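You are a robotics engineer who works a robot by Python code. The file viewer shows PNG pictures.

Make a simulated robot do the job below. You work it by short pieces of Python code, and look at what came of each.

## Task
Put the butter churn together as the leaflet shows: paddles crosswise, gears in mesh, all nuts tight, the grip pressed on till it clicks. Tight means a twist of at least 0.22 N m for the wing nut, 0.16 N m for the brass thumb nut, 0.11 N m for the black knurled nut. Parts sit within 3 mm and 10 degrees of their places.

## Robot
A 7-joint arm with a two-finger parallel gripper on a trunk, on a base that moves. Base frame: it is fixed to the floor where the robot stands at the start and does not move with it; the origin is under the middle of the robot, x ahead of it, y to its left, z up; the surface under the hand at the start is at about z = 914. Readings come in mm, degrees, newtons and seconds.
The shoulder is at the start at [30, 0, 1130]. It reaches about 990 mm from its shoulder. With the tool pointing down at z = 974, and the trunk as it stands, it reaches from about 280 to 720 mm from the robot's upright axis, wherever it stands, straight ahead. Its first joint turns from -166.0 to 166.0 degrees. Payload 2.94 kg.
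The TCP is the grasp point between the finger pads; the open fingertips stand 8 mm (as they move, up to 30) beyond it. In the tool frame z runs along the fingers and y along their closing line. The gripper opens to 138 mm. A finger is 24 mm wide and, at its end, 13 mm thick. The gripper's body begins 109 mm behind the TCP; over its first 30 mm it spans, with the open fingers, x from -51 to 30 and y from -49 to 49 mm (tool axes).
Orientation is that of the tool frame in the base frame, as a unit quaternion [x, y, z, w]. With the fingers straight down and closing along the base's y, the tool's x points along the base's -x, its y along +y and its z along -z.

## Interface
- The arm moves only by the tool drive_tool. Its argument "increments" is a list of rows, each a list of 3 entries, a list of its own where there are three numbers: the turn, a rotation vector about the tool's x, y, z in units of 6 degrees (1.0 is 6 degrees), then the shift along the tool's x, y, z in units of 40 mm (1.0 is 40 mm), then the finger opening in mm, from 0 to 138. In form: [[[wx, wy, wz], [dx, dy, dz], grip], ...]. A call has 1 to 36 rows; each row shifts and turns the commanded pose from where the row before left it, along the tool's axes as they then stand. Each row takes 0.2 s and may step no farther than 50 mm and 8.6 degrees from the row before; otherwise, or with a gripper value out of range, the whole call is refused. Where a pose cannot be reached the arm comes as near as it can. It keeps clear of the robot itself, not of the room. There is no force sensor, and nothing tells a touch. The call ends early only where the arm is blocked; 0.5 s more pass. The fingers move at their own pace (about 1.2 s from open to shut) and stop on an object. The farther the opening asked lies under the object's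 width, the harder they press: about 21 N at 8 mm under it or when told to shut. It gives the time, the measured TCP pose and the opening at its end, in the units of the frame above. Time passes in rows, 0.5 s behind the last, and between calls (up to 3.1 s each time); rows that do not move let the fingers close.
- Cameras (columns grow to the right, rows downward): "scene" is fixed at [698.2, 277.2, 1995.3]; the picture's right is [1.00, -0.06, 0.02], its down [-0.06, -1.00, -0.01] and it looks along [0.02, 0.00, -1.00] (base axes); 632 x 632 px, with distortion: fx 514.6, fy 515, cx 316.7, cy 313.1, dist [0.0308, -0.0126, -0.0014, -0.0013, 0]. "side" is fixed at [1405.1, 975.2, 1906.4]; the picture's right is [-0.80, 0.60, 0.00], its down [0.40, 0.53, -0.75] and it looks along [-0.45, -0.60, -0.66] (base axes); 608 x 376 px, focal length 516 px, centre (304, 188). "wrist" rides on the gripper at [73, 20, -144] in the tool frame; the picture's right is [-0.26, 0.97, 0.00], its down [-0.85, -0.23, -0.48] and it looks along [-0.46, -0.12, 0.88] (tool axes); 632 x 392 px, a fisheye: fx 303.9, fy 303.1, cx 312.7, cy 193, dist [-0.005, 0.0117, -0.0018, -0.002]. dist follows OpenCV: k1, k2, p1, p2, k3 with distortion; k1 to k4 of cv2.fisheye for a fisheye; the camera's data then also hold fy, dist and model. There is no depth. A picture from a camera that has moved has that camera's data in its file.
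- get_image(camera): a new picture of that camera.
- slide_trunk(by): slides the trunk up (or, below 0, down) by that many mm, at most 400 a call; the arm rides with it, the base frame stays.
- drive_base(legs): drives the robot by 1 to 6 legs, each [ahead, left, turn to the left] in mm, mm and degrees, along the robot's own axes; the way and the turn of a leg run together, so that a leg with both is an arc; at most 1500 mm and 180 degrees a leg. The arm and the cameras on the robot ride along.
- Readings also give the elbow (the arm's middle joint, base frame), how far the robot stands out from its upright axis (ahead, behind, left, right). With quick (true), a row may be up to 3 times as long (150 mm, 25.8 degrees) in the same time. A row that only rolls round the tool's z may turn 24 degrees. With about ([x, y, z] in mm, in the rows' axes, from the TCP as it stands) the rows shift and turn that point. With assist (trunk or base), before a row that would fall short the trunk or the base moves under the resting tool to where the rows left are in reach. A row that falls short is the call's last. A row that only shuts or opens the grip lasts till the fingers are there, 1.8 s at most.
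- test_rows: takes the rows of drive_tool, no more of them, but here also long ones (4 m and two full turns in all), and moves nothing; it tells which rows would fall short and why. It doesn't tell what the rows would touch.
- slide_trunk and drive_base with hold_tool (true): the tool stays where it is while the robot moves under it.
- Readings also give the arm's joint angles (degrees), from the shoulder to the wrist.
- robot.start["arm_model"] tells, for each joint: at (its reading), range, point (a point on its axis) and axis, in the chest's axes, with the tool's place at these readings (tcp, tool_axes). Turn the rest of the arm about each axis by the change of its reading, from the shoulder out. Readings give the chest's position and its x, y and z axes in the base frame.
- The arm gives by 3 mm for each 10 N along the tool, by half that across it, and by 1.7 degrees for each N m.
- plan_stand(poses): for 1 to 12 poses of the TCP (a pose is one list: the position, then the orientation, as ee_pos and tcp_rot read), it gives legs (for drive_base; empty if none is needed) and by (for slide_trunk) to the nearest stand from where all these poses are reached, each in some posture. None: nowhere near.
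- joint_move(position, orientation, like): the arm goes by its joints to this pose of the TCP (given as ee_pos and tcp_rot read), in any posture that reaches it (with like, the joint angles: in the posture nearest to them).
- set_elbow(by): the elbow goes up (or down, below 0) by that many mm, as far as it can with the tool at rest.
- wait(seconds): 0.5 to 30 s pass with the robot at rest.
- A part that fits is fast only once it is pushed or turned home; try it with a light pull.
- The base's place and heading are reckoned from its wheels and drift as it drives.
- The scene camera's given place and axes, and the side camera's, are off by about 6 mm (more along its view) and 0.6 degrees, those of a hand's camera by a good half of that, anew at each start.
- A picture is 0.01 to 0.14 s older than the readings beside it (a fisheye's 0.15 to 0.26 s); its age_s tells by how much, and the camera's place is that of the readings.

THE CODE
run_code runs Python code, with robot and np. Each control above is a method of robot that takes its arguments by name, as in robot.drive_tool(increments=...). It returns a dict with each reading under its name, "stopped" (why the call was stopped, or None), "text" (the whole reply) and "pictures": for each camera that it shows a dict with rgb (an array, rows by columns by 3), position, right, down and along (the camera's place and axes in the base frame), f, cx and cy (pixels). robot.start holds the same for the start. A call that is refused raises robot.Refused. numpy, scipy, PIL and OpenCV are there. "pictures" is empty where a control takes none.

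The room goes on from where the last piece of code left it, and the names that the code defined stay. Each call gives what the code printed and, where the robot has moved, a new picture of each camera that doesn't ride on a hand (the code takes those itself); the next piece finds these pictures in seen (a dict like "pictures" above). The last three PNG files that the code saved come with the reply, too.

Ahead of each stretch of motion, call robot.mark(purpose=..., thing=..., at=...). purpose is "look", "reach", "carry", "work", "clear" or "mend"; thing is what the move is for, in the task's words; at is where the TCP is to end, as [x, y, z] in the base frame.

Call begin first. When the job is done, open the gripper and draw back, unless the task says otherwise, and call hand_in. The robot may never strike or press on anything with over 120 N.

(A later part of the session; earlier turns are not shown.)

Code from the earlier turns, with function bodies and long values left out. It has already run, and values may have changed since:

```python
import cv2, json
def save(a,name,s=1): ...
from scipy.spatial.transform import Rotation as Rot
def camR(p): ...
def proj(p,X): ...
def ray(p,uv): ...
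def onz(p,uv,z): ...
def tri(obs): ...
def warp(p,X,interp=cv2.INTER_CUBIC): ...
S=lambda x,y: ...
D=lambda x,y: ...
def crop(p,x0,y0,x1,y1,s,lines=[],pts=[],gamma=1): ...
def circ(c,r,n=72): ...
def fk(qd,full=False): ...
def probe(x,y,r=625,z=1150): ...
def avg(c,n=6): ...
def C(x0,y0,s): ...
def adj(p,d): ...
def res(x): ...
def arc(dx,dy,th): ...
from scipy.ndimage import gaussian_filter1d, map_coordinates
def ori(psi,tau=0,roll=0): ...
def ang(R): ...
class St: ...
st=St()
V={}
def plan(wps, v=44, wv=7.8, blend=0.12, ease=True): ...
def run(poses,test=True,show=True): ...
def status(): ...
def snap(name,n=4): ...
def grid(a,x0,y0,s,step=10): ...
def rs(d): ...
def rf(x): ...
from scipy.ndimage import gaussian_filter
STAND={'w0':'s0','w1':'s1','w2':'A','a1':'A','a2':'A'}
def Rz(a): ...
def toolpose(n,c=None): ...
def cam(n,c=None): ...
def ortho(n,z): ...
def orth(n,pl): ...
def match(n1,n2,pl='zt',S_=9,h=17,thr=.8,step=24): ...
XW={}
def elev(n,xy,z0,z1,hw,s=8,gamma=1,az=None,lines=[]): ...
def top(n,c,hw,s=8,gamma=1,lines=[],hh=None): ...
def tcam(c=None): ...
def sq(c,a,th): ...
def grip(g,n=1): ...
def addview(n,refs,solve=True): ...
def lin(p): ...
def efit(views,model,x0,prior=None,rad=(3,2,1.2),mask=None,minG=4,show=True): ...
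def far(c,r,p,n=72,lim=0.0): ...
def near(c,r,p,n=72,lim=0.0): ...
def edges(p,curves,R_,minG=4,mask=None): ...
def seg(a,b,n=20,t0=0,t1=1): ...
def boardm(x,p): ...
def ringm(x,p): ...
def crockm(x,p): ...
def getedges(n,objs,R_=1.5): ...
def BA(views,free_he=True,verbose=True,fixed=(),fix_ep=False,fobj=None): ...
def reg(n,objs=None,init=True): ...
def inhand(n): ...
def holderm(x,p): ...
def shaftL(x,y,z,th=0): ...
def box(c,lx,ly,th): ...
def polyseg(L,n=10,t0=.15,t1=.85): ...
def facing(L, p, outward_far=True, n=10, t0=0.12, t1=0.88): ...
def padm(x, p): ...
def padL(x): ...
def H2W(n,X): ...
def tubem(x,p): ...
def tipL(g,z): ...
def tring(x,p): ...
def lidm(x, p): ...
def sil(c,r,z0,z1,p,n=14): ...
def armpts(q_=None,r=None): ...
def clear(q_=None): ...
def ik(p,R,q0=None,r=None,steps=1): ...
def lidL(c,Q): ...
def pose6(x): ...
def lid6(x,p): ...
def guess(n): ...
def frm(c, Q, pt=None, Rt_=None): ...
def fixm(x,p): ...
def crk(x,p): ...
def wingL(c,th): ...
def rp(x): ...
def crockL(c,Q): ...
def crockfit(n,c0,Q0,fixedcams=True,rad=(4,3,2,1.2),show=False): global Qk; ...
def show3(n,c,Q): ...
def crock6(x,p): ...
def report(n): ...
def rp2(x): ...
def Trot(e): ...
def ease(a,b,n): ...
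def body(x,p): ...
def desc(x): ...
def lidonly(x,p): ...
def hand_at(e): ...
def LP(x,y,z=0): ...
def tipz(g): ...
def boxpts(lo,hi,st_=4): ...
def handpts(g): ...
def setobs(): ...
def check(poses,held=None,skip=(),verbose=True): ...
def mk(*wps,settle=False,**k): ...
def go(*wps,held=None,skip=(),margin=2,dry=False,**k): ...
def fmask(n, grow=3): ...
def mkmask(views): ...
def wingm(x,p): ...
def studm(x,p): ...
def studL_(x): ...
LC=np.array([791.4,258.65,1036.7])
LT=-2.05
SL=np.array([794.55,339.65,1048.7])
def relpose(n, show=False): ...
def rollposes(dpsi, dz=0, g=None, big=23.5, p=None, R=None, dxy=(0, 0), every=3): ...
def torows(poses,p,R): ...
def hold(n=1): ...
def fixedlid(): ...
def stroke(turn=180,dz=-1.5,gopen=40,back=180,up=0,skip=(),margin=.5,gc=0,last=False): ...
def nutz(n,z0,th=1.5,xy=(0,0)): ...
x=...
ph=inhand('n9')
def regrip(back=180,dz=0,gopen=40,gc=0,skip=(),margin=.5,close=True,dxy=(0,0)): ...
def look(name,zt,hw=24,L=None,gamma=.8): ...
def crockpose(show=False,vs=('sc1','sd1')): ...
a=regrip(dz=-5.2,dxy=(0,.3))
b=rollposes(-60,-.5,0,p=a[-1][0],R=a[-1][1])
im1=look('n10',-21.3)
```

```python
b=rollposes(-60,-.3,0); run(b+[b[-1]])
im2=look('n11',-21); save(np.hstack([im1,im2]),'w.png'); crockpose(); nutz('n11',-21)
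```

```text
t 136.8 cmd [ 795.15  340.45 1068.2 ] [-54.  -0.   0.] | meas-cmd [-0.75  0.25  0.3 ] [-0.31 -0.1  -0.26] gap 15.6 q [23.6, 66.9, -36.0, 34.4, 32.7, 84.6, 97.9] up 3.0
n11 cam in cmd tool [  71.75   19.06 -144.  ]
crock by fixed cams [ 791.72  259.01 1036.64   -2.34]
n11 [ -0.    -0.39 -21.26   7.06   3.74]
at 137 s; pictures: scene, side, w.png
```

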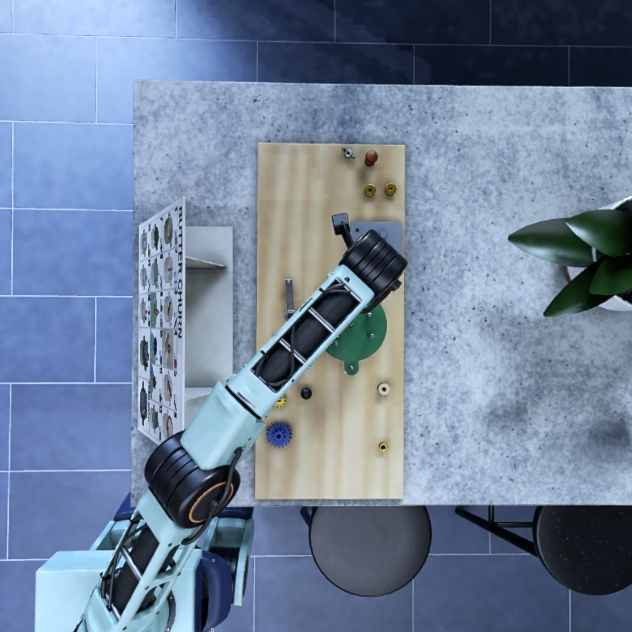

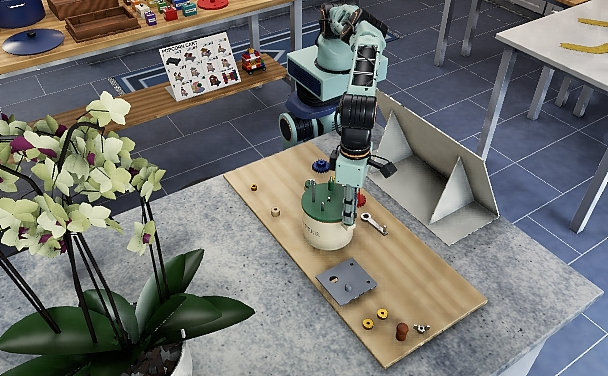

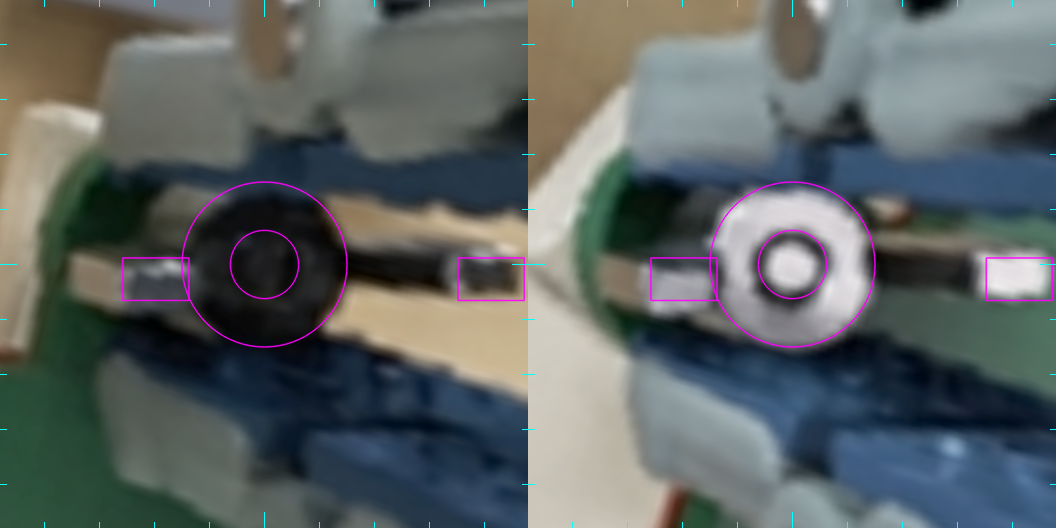

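```python
b=rollposes(-60,-.3,0); run(b+[b[-1]])
im3=look('n12',-21); crockpose(); xa=nutz('n12',-21); xb=nutz('n9',-26.4)
reg('n12',['board']); relpose('n12')
save(np.hstack([top(inhand('n9'),xb[:3],10,30,gamma=1.3,lines=[circ(xb[:3],3.7),circ(xb[:3],2.2)]),top(inhand('n12'),xa[:3],10,30,gamma=1.3,lines=[circ(xa[:3],3.7),circ(xa[:3],2.2)]),cv2.resize(im3,(600,600))]),'w.png')
```

```text
t 138.0 cmd [ 795.15  340.45 1067.9 ] [-114.   -0.    0.] | meas-cmd [-1.45 -0.25  1.  ] [-0.29 -0.19 -0.08] gap 15.6 q [21.4, 68.4, -45.1, 34.8, 41.1, 86.1, 155.7] up 3.0
n12 cam in cmd tool [  72.24   18.79 -144.1 ]
crock by fixed cams [ 791.67  259.02 1036.62   -2.15]
n12 [ -0.    -0.24 -20.26   6.87   3.72]
n9 [ -0.    -0.26 -26.41   6.78   3.75]
n12 {'sc': 122, 'a1': 78, 'a2': 71, 'a3': 41} n12 true-cmd [-0.71 -1.54  0.28] [-0.03  0.37  1.56]
lid as seen [ 791.7   258.95 1036.31   -2.22] tool [ 794.44  338.91 1068.18] [-112.44    0.17   -0.32]
at 138 s; pictures: scene, side, w.png
```

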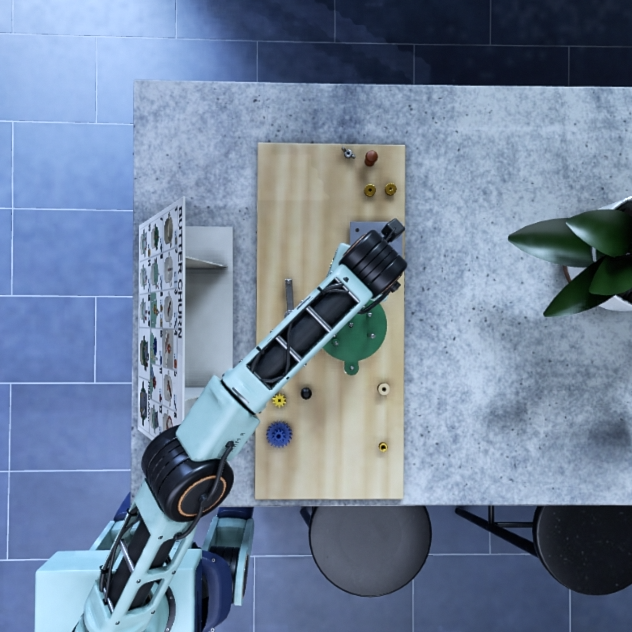

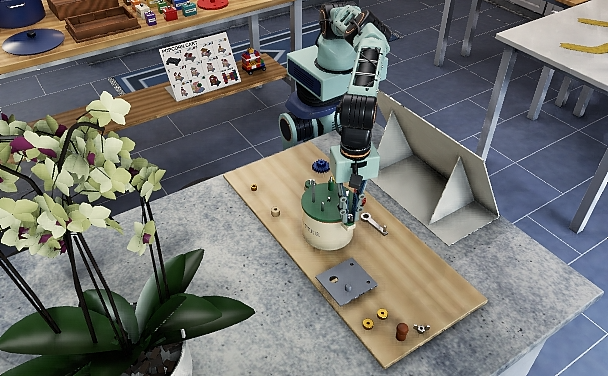

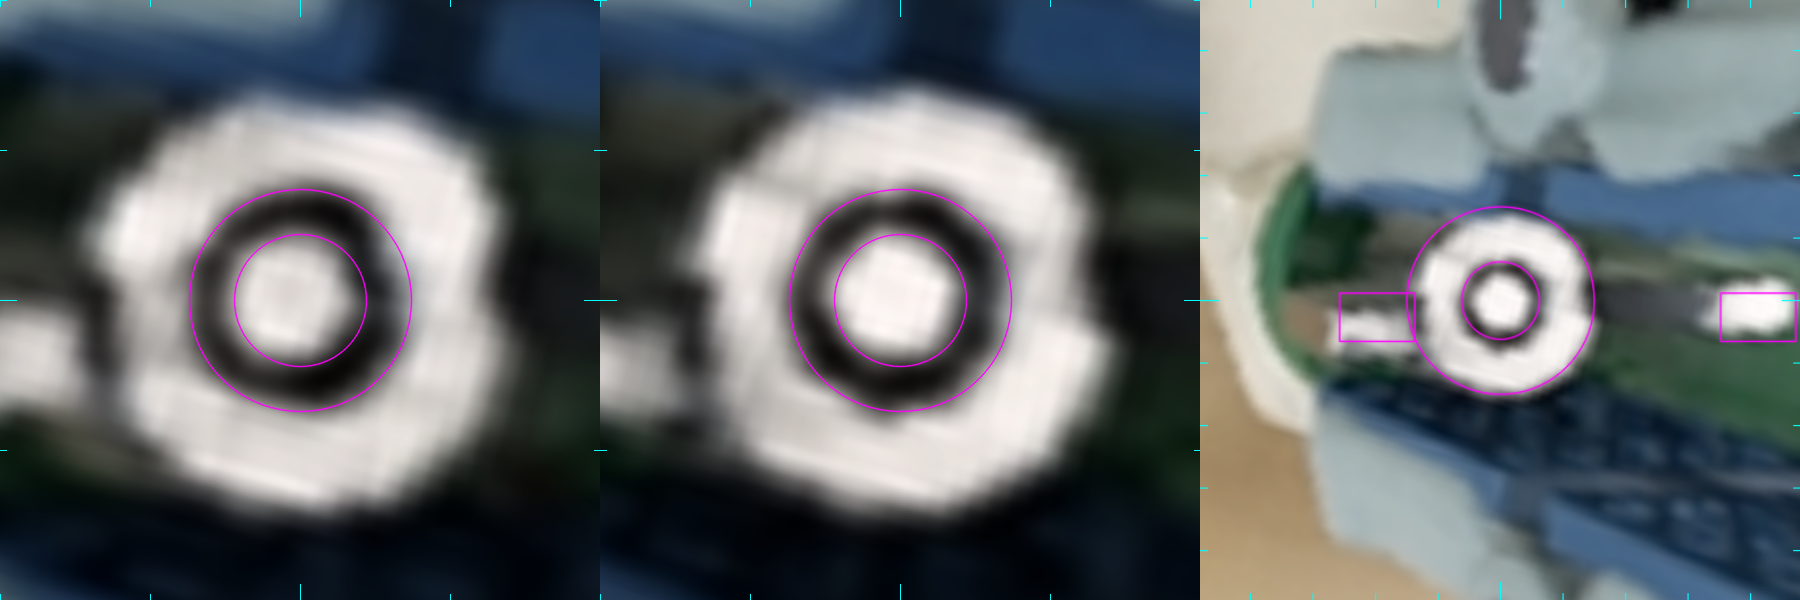

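```python
def wingang(n,zt,show=False):
    ph=inhand(n); im=gaussian_filter(np.sqrt(ph['rgb'].astype(np.float32)/255),(.4,.4,0)); best=[]
    def smp(X):
        Q=proj(ph,X); return np.stack([map_coordinates(im[...,c],[Q[...,1],Q[...,0]],order=1) for c in range(3)],-1)
    prof=np.vstack([seg([8.5,0,3.5],[11.4,0,10],5),seg([12,0,10],[16.5,0,10],8)])
    ths=np.arange(-12,36,.5); S=[]
    for th in ths:
        Q=Rz(th); s=0
        for sg in(1,-1):
            P=prof*[sg,1,1] if sg>0 else prof[5:]*[sg,1,1]
            for t in(1,-1):
                a=smp((P+[0,t*(1.7+.5),0])@Q.T+[0,-.2,zt]); b=smp((P+[0,t*(1.7-.5),0])@Q.T+[0,-.2,zt]); s+=np.sqrt(np.linalg.norm(a-b,axis=-1)).sum()
        S.append(s)
    S=gaussian_filter1d(S,1.5); return ths[np.argmax(S)]
for n,z in[('n3',-20.6),('n6',-20.6),('n7',-20.6),('n8',-20.6),('n9',-26.4),('n10',-20.6),('n11',-21),('n12',-20.3)]: print(n,wingang(n,z))
```

```text
n3 2.5
n6 1.5
n7 1.0
n8 0.5
n9 3.0
n10 1.5
n11 3.0
n12 4.0
at 138 s; pictures: none, as the robot has not moved
```

```python
import io,contextlib
def quiet(f,*a,**k):
    with contextlib.redirect_stdout(io.StringIO()): return f(*a,**k)
NS=[20]
def tsteps(steps,first=None,zt=-21,dzs=-.3,lim=9,yaw0=None,g0=15.6):
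    ims=[]; pre=first or []
    for s in steps:
        p,R=(pre[-1][0],pre[-1][1]) if pre else (st.p,st.R)
        b=rollposes(-s,dzs*s/60,0,p=p,R=R); run(pre+b+[b[-1]],show=False); pre=[]
        NS[0]+=1; n='n%d'%NS[0]; ims.append(quiet(look,n,zt)); a=wingang(n,zt); x=quiet(crockpose)
        r=st.last; lag=np.degrees(Rot.from_matrix(Rot.from_quat(r['tcp_rot']).as_matrix()@st.R.T).as_rotvec())
        print(n,'psi %.0f'%ang(st.R)[0],'wing',a,'gap',r['finger_gap'],'crock',x[[0,1,3]],'meas-cmd',np.array(r['ee_pos'])-st.p,lag,'j7',r['joint angles'][6])
        if a>lim or r['finger_gap']>g0+.6 or abs(x[3]-(LT if yaw0 is None else yaw0))>1.2: print('resists'); break
    save(np.hstack(ims),'w.png'); return n
n=tsteps([60,60,60],regrip(back=183,dz=.9))
xa=nutz(n,-20.6); save(top(inhand(n),xa[:3],10,30,gamma=1.3,lines=[circ(xa[:3],3.7),circ(xa[:3],2.2)]),'w2.png')
```

```text
clearance: crock 2.2@1, lugL 4.5@5, postL 7.3@4, pstudL 11.3@4, studL 14.9@5, short 22.3@7 of 9
n21 psi 9 wing 1.0 gap 15.6 crock [791.55 258.97  -1.93] meas-cmd [-1.45 -0.25 -1.2 ] [0.11 0.01 0.06] j7 35.8
n22 psi -51 wing 2.0 gap 15.6 crock [791.53 259.    -1.99] meas-cmd [-1.55 -0.75 -1.  ] [-0.    0.26 -0.18] j7 94.7
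n23 psi -111 wing 1.5 gap 15.6 crock [791.64 259.09  -2.18] meas-cmd [-2.65 -0.05  0.3 ] [-0.13  0.19 -0.35] j7 153.3
n23 [ -0.    -0.24 -19.6    6.8    3.85]
at 145 s; pictures: scene, side, w.png, w2.png
```

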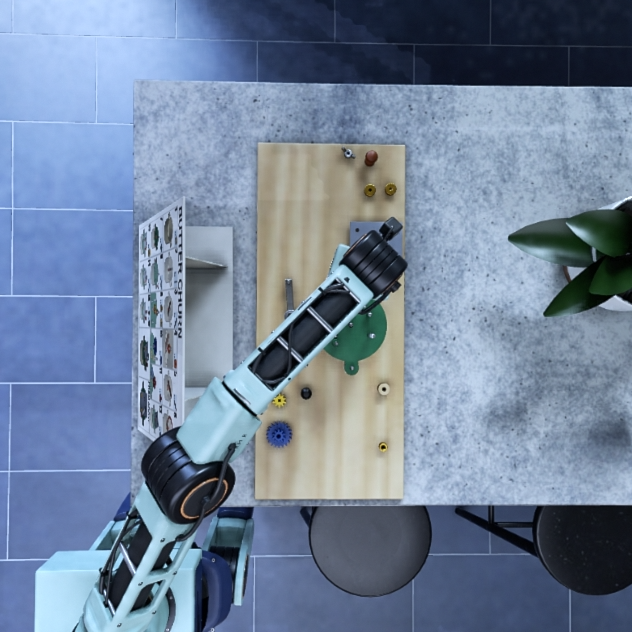

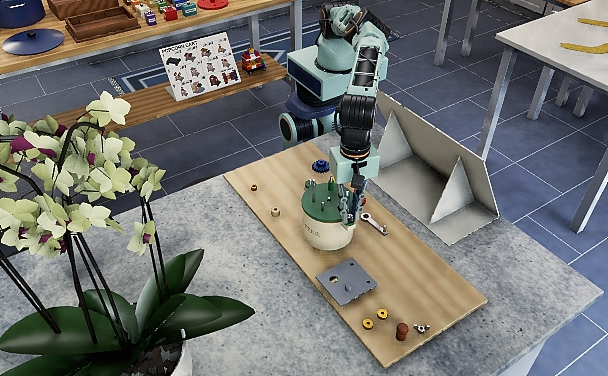

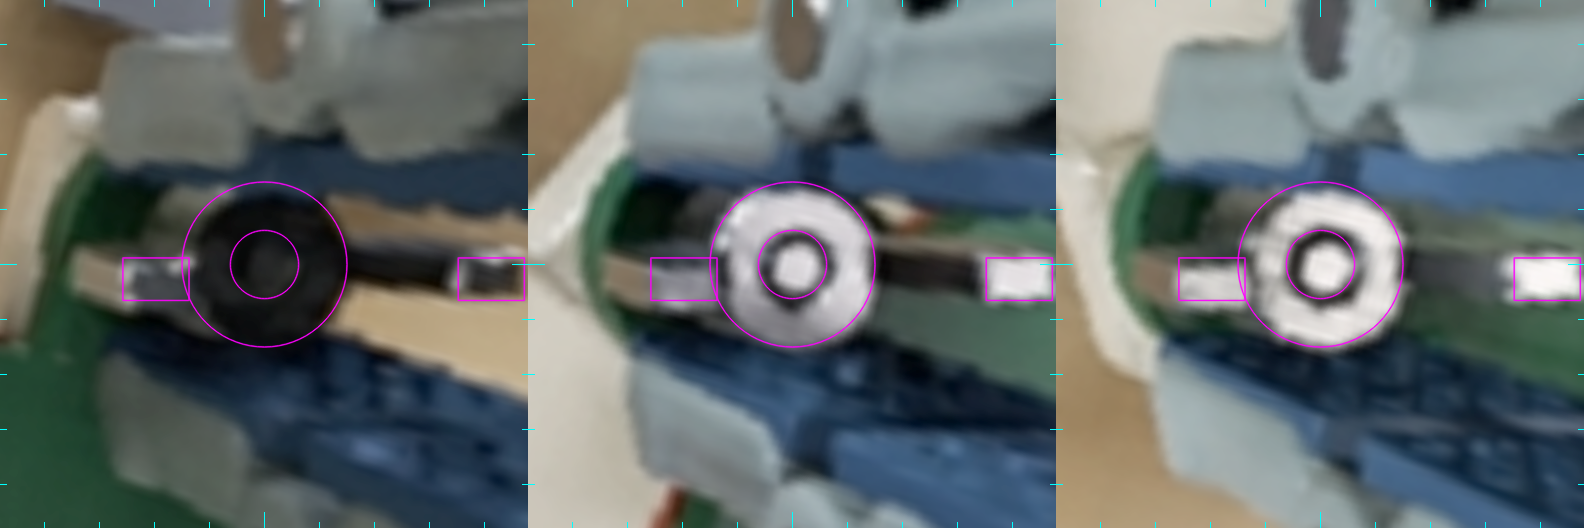

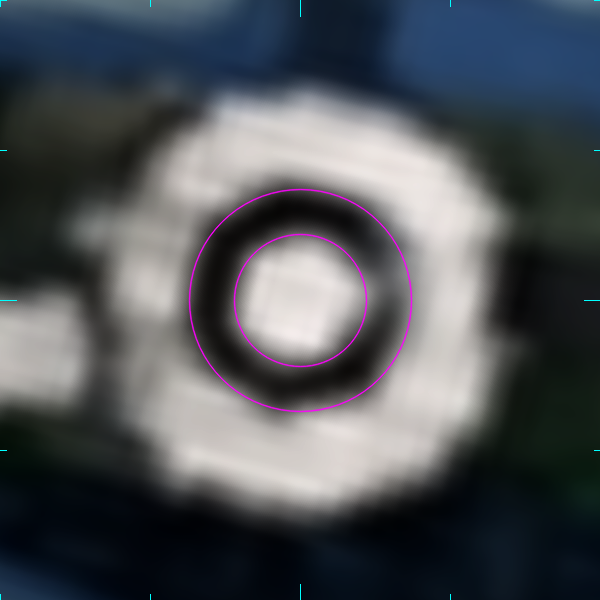

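```python
print(list(V.keys()))
print({k:np.round(v) for k,v in XW.items() if k.startswith('l')})
import glob,os; print(os.getcwd(),sorted(glob.glob('*.png')))
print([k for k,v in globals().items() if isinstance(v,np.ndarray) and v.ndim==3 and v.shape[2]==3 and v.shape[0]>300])
```

```text
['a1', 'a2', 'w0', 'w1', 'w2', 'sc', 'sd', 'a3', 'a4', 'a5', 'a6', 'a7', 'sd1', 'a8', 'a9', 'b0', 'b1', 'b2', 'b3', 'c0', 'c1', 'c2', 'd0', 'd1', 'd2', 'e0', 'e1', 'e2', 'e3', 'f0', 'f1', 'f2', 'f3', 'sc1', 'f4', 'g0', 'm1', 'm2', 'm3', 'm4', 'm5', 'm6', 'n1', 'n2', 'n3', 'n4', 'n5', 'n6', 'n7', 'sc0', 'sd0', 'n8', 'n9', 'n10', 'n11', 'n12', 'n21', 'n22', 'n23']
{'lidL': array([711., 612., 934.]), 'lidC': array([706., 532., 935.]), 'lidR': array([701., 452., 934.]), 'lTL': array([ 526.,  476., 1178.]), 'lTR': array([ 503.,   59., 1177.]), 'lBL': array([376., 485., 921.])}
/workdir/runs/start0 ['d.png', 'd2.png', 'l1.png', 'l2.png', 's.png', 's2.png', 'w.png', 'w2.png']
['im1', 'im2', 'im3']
at 145 s; pictures: none, as the robot has not moved
```

View /workdir/runs/start0/l1.png

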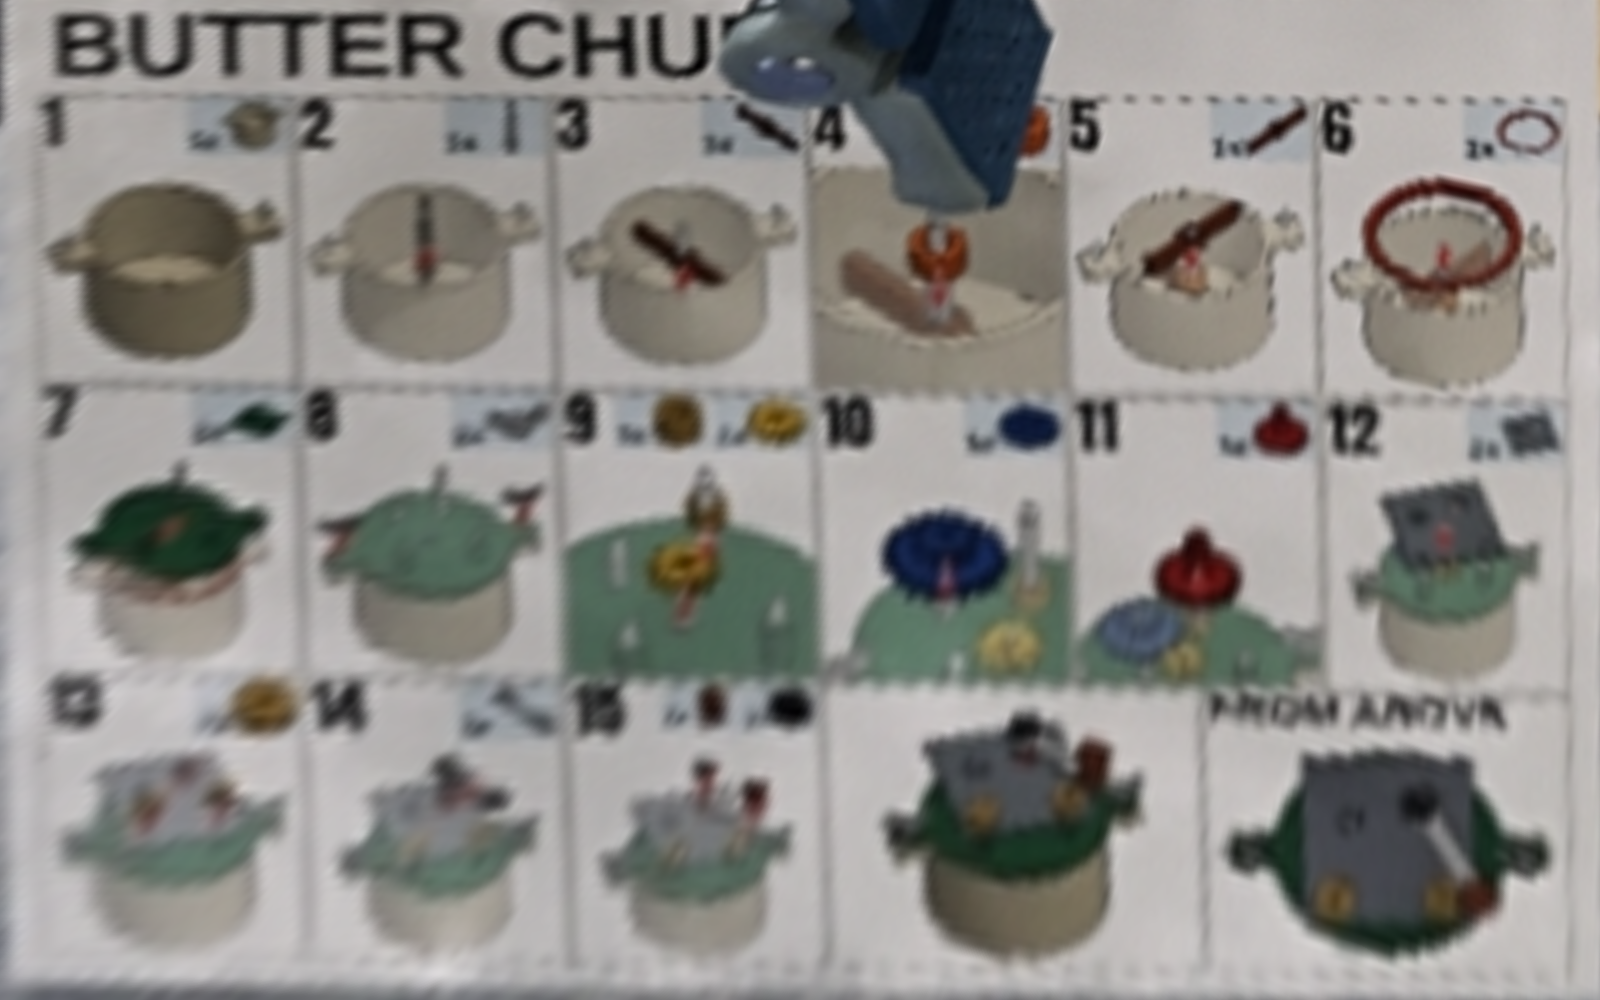

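View /workdir/runs/start0/l2.png

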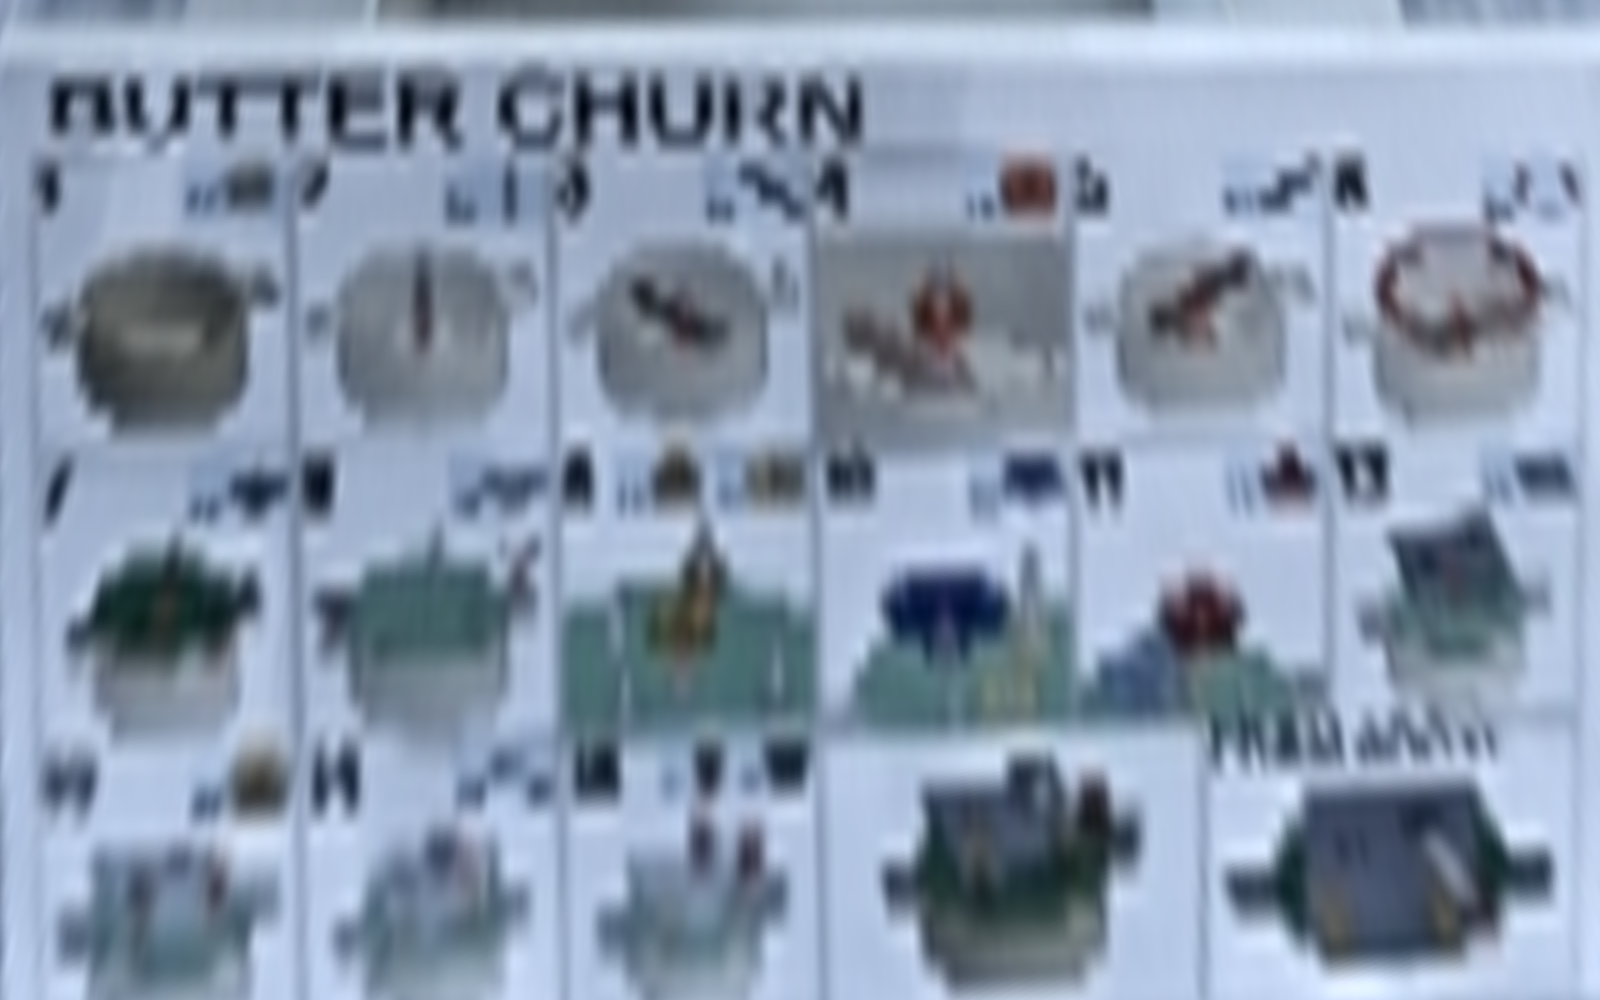

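```python
save(np.vstack([np.hstack([V['w0']['rgb'],V['w1']['rgb']]),np.hstack([V['w2']['rgb'],V['a1']['rgb']])]),'w.png')
```

```text
at 145 s; pictures: w.png
```

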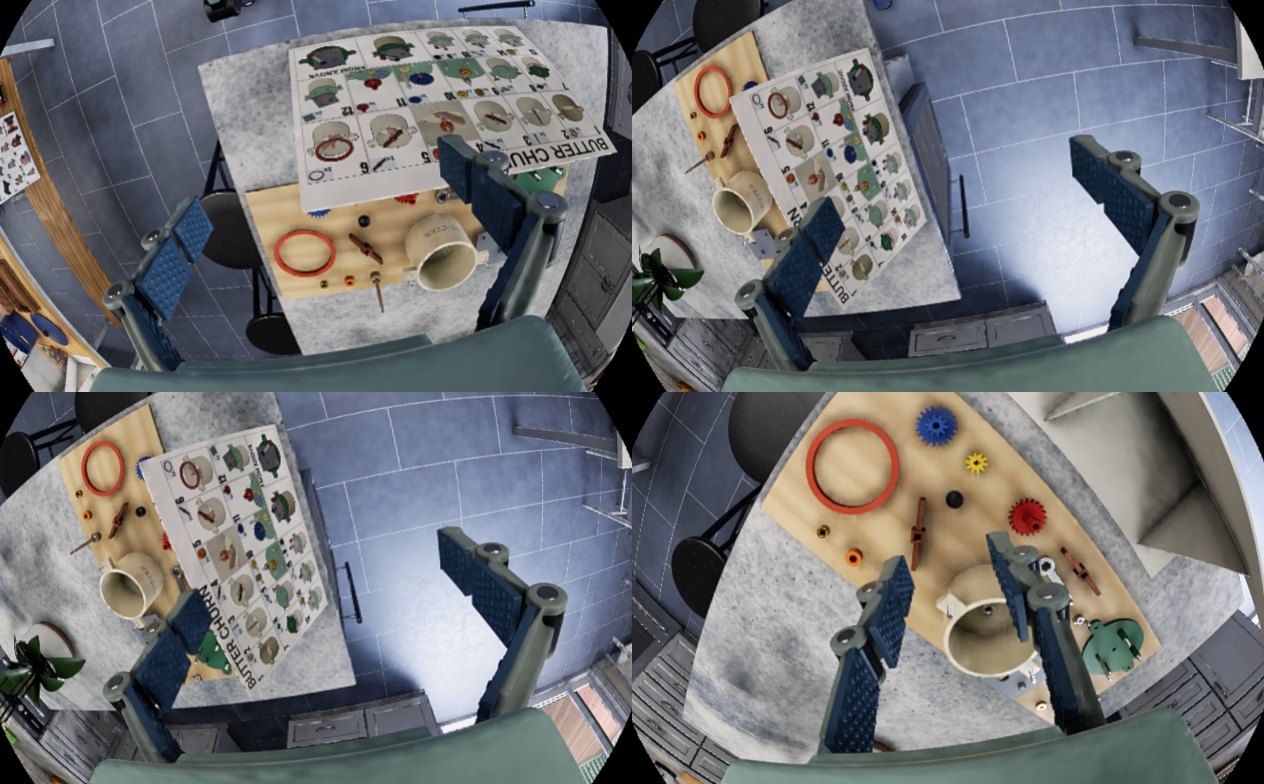

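```python
p=st.p+[0,0,3.2]; run([(st.p+[0,0,1.6],st.R,0),(p,st.R,0),(p,st.R,0),(p,st.R,0)])
snap('n24'); xb=nutz('n24',-19.6); crockpose()
save(np.vstack([np.hstack([top(inhand(n),x_[:3],10,30,gamma=1.3,lines=[circ(x_[:3],3.7),circ(x_[:3],2.2)]) for n,x_ in(('n23',xa),('n24',xb))]),np.hstack([top(inhand(n),[-5,0,-31],30,10) for n in('n23','n24')])]),'w.png')
for n in('n23','n24'): reg(n,['board']); relpose(n)
```

```text
t 146.2 cmd [ 795.15  340.45 1071.1 ] [-111.   -0.    0.] | meas-cmd [-2.65 -0.05 -2.9 ] [-0.1   0.35 -0.28] gap 15.6 q [22.2, 67.8, -42.0, 34.9, 38.6, 85.5, 153.4] up 3.0
n24 cam in cmd tool [  72.87   19.75 -141.  ]
n24 [ -0.    -0.23 -19.63   6.79   3.77]
crock by fixed cams [ 791.55  259.06 1036.62   -1.95]
n23 {'sc': 91, 'a1': 58, 'a2': 51, 'a3': 26} n23 true-cmd [-0.72 -1.09 -0.13] [0.02 0.28 1.72]
lid as seen [ 791.61  259.33 1036.56   -2.02] tool [ 794.43  339.36 1067.77] [-109.28    0.08   -0.27]
n24 {'sc': 173, 'a1': 106, 'a2': 79, 'a3': 49} n24 true-cmd [-0.82 -1.05 -3.28] [-0.17  0.36 -0.37]
lid as seen [ 791.53  259.28 1036.57   -2.07] tool [ 794.33  339.4  1067.82] [-111.37    0.29   -0.28]
at 146 s; pictures: scene, side, w.png
```

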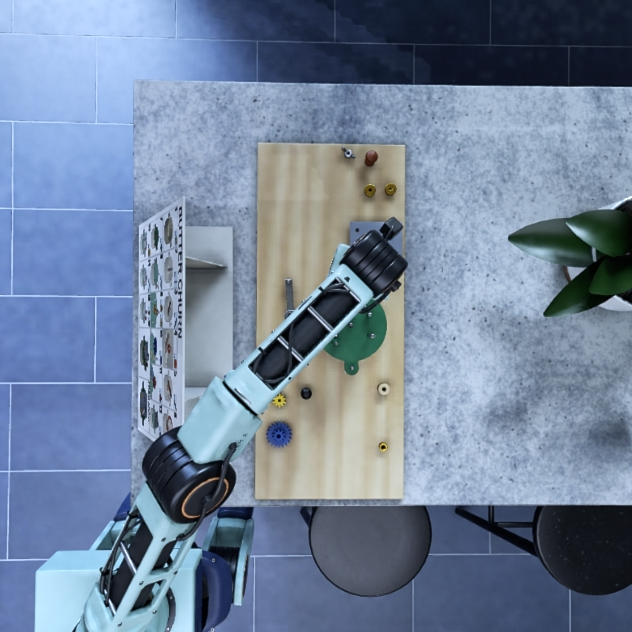

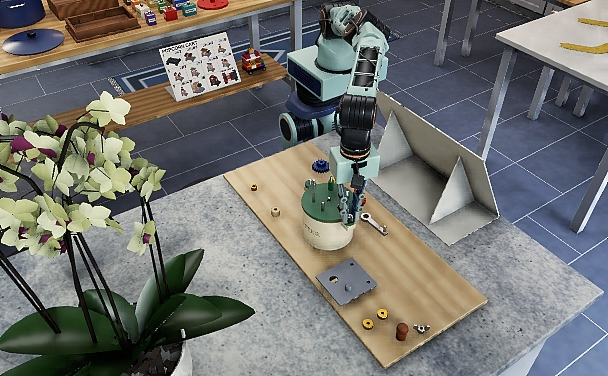

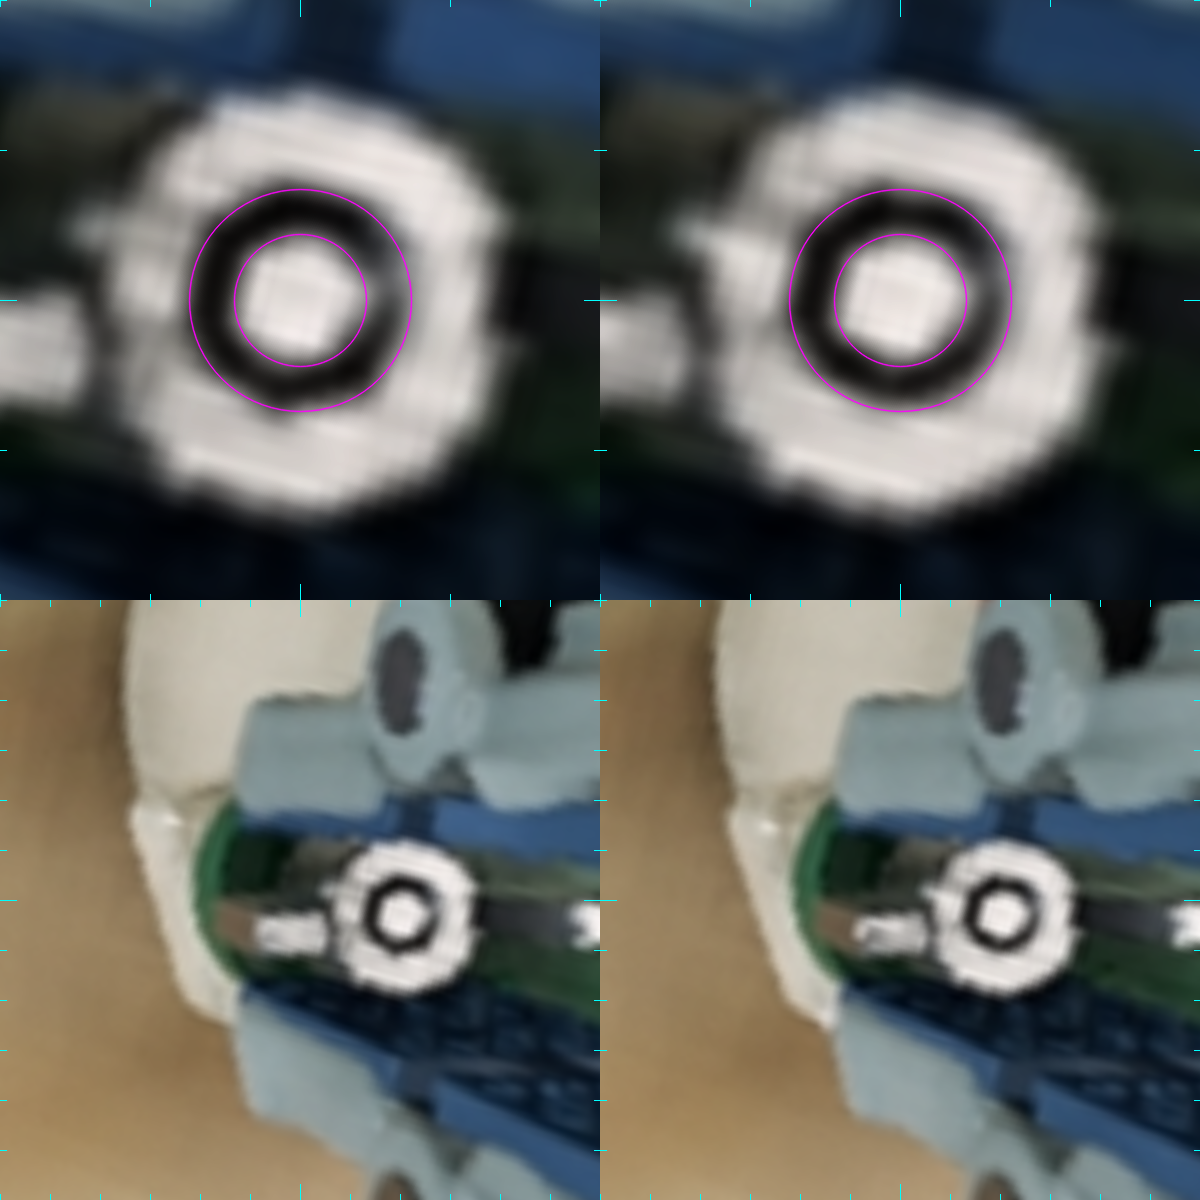

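```python
run([(st.p+[0,0,-2.4],st.R,0)],show=False) if False else None
p=st.p+[0,0,-2.4]; R=st.R.copy(); pre=[(p,R,0)]
sv=st.p; st.p=p; a=regrip(back=181,dz=0); st.p=sv
n=tsteps([60,60,60],pre+a,zt=-20.3,dzs=-.2)
xa=nutz(n,-20.3); save(top(inhand(n),xa[:3],10,30,gamma=1.3,lines=[circ(xa[:3],3.7),circ(xa[:3],2.2)]),'w2.png')
```

```text
clearance: crock 2.1@1, lugL 4.5@4, postL 7.2@5, pstudL 11.2@5, studL 14.9@4, short 22.3@6 of 8
n24 psi 10 wing -0.5 gap 15.6 crock [791.66 259.03  -2.03] meas-cmd [-0.85  0.85 -0.8 ] [ 0.01 -0.11 -0.13] j7 35.4
n25 psi -50 wing 0.5 gap 15.6 crock [791.7  259.13  -2.24] meas-cmd [-1.05  0.45 -0.8 ] [-0.26 -0.01 -0.05] j7 93.9
n26 psi -110 wing 1.0 gap 15.6 crock [791.66 259.2   -1.88] meas-cmd [-1.45 -0.55 -0.3 ] [-0.29  0.22 -0.11] j7 151.7
n26 [ -0.    -0.15 -19.35   6.8    3.77]
at 154 s; pictures: scene, side, w.png, w2.png
```

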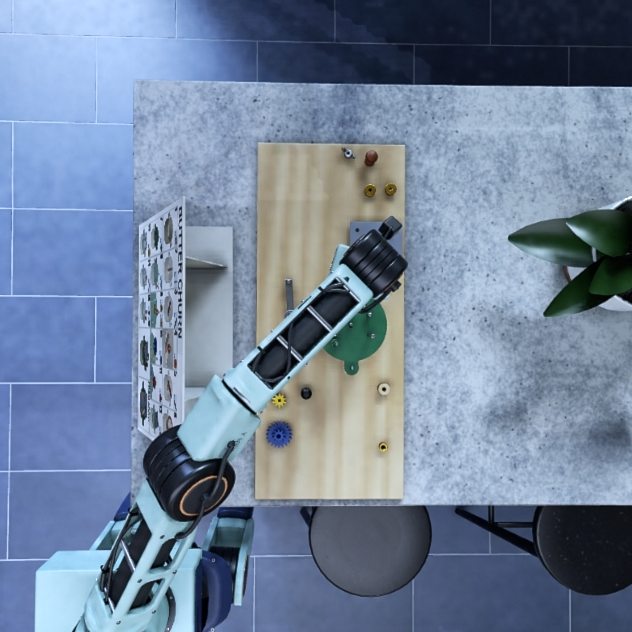

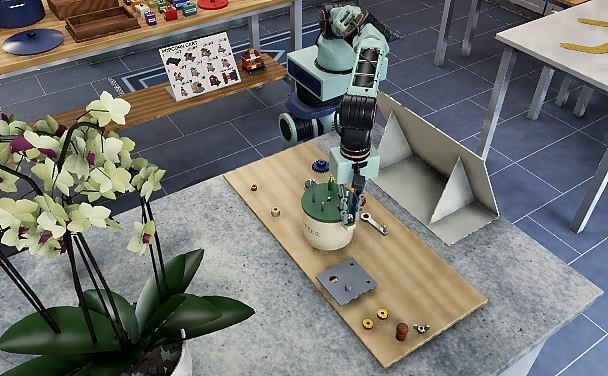

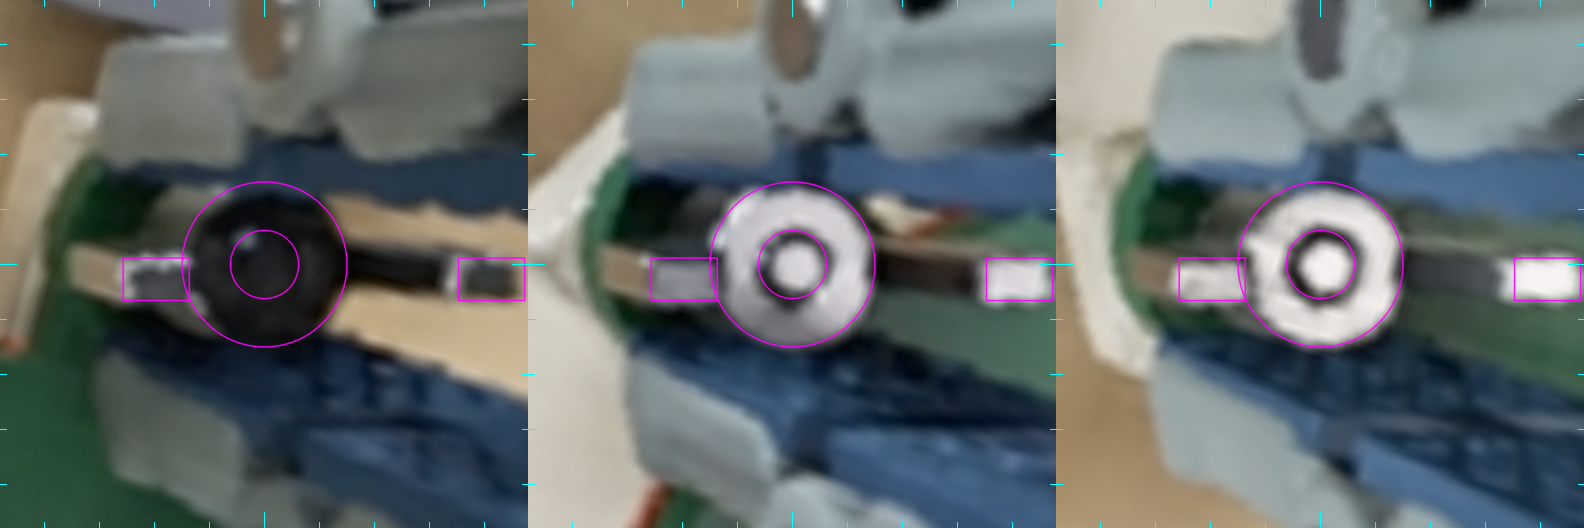

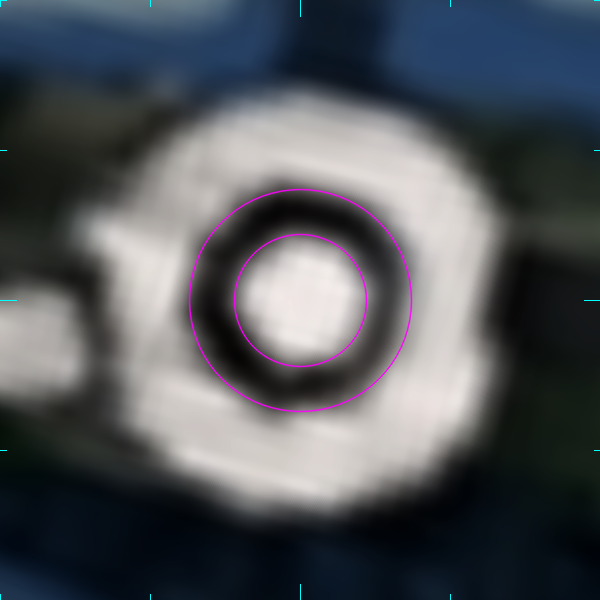

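```python
c2=np.array([814.5,612.5,936]); c1o=None
L=[]
for n in V:
    if n in STAND:
        p=cam(n)
        d=c2-p['position']; uv=proj(p,c2)
        if 10<uv[0]<622 and 10<uv[1]<382: L.append((np.linalg.norm(d),n,np.degrees(np.arccos(-d[2]/np.linalg.norm(d))),np.degrees(np.arctan2(d[1],d[0]))))
L.sort(); print([(n,int(d),int(a),int(z)) for d,n,a,z in L])
sel=[n for d,n,a,z in L[:8]]
ims=[elev(n,c2[:2],912,958,22,9,gamma=.8) for n in sel]
save(np.vstack([np.hstack(ims[:4]),np.hstack(ims[4:])]),'w.png')
```

```text
[('f0', 308, 60, 36), ('f2', 331, 54, 37), ('m1', 339, 53, 74), ('g0', 342, 56, 72), ('n2', 355, 55, 75), ('m2', 369, 51, 77), ('n6', 378, 41, 101), ('n5', 381, 41, 101), ('m3', 390, 50, 80), ('n24', 391, 46, 70), ('n4', 410, 38, 101), ('a8', 416, 54, 74), ('b2', 417, 54, 73), ('n7', 442, 50, 80), ('m4', 448, 60, 93), ('b1', 455, 48, 73), ('c2', 460, 62, 79), ('d2', 477, 61, 83), ('e3', 484, 60, 83), ('e2', 492, 58, 83), ('f4', 497, 64, 73), ('c1', 505, 53, 79), ('f3', 510, 61, 73), ('d1', 515, 54, 83), ('a7', 565, 51, 84), ('a5', 565, 51, 84), ('a6', 565, 51, 84), ('n1', 623, 58, 96), ('a2', 629, 61, 82), ('a1', 699, 55, 72), ('w0', 843, 53, 47), ('w2', 940, 50, 43), ('w1', 990, 52, 39)]
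at 154 s; pictures: w.png
```

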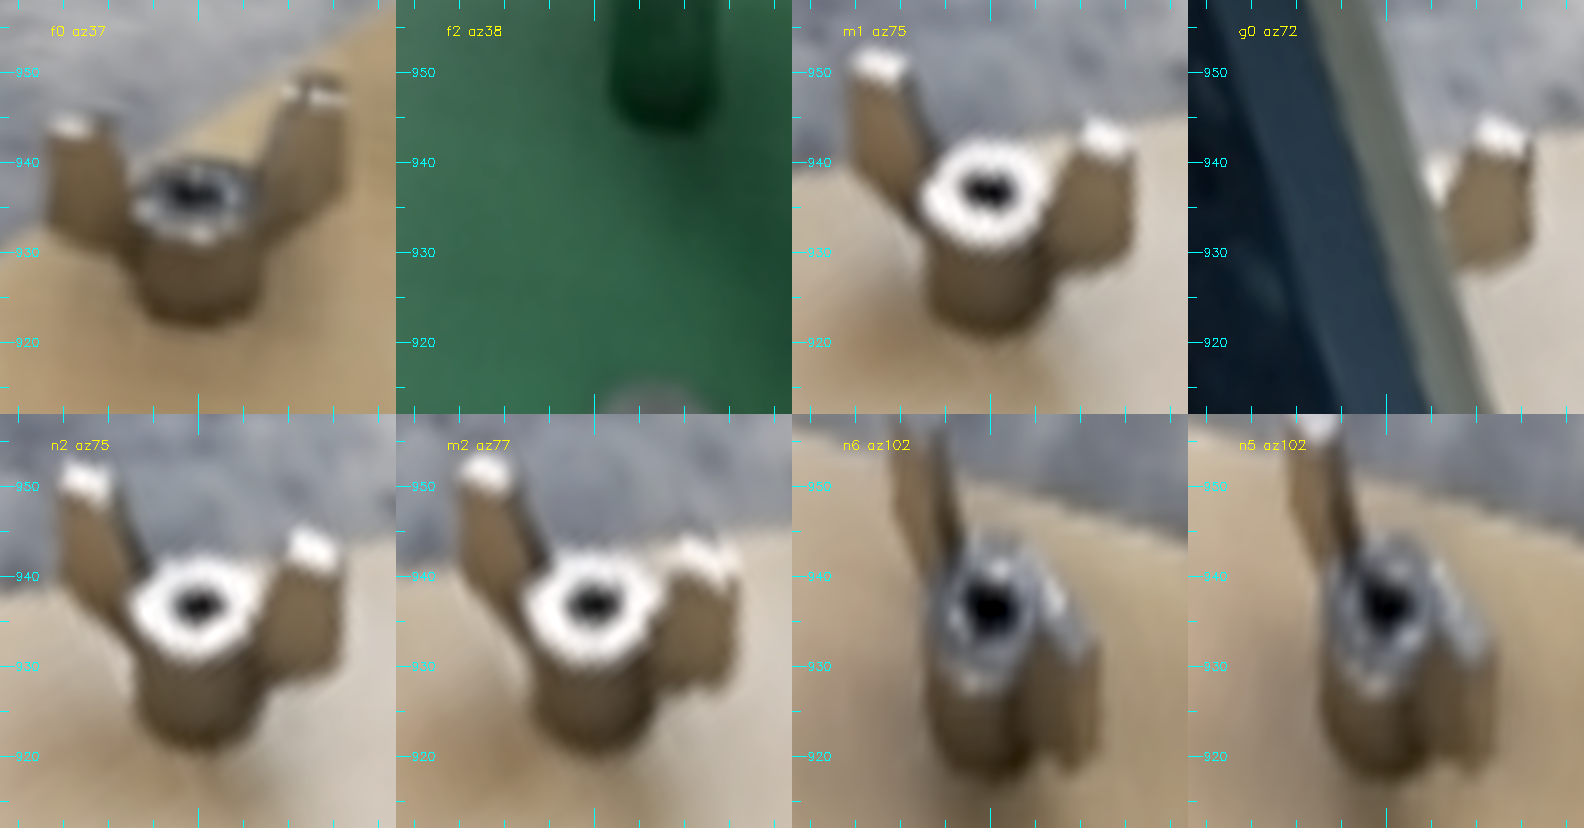

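```python
def lugm(x,p):
    c=np.array(x[:3]); L,s=far(c,x[3],p,96,-.1); loc=L-c; ok=loc[:,1]>-4
    L2,s2=near(c-[0,0,x[4]],x[3],p,96,.25); L3,s3=near(c,x[3],p,96,.25)
    return [(L,s&ok),(L2,s2&ok),(L3,s3&ok)]
xl=efit(['n2','n4'],lugm,[794.2,338.8,1036.8,13,8],prior=[2,2,2,1,1],mask=mkmask(['n2','n4']),rad=(2,1.2))
save(np.hstack([crop(cam('n2'),118,0,206,70,9,[circ(xl[:3],xl[3]),circ(xl[:3]-[0,0,xl[4]],xl[3]),circ(xl[:3],3.7)]+studL_(SL)[:2]),crop(cam('n4'),290,108,350,178,9,[circ(xl[:3],xl[3]),circ(xl[:3]-[0,0,xl[4]],xl[3]),circ(xl[:3],3.7)]+studL_(SL)[:2])]),'w.png')
def studpar(n,zt):
    x=quiet(nutz,n,zt); ph=inhand(n); u,v=np.meshgrid(np.arange(-6,6,.05),np.arange(-6,6,.05))
    im=warp(ph,x[:3]+np.stack([u,v,0*u],-1)).astype(float).mean(-1); r=np.hypot(u,v)
    lo=np.percentile(im[(r>2.5)&(r<3.4)],20); hi=im[r<1].mean(); w=np.clip((im-lo)/(hi-lo),0,1)
    m=(r<2.9)*np.clip(w-.3,0,.4); c1=np.array([(u*m).sum(),(v*m).sum()])/m.sum()
    m=np.where(r<2.9,.4,np.clip(.7-w,0,.4))*(r<5); c2=np.array([(u*m).sum(),(v*m).sum()])/m.sum()
    return c1-c2
for n,z in[('n9',-26.4),('n11',-21),('n12',-20.3),('n22',-20),('n23',-19.6),('n25',-19.6),('n26',-19.4)]: print(n,studpar(n,z))
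```

```text
v0 c0 n32 med -0.01 mad 0.12;  v0 c1 n21 med 0.02 mad 0.10;  v0 c2 n18 med -0.00 mad 0.22;  v1 c0 n18 med -0.23 mad 0.50;  v1 c1 n29 med -0.17 mad 0.30;  v1 c2 n10 med 0.24 mad 0.31;
fit [ 794.06  338.92 1036.7    13.38    7.81] +- [0.04 0.04 0.08 0.03 0.12]
n9 [-0.29  0.09]
n11 [0.26 0.62]
n12 [-0.11  0.19]
n22 [0.33 0.52]
n23 [ 0.28 -0.05]
n25 [0.67 0.58]
n26 [ 0.32 -0.07]
at 154 s; pictures: w.png
```

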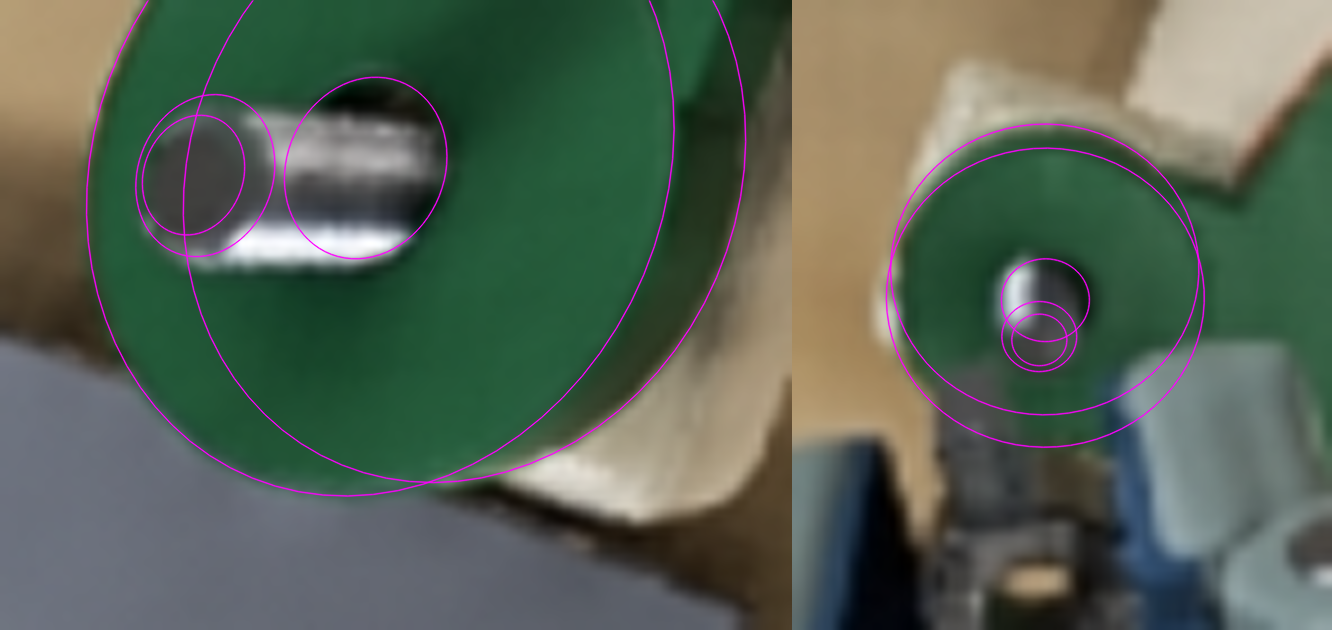

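```python
n=tsteps([60,60,60],regrip(back=180,dz=.4),zt=-20,dzs=-.17)
print(studpar(n,-20))
```

```text
clearance: crock 1.9@3, lugL 4.4@5, postL 7.2@4, pstudL 11.2@4, studL 14.9@5, short 22.3@8 of 9
n27 psi 10 wing 1.0 gap 15.6 crock [791.64 259.05  -1.96] meas-cmd [-0.75  1.05 -1.03] [0.  0.  0.1] j7 35.0
n28 psi -50 wing 0.5 gap 15.6 crock [791.74 259.13  -2.36] meas-cmd [-0.85  0.65 -1.06] [-0.21  0.1  -0.05] j7 93.7
n29 psi -110 wing 0.5 gap 15.6 crock [791.72 259.2   -2.25] meas-cmd [-1.15  0.65 -1.09] [-0.07  0.09  0.05] j7 151.2
[ 0.34 -0.07]
at 161 s; pictures: scene, side, w.png
```

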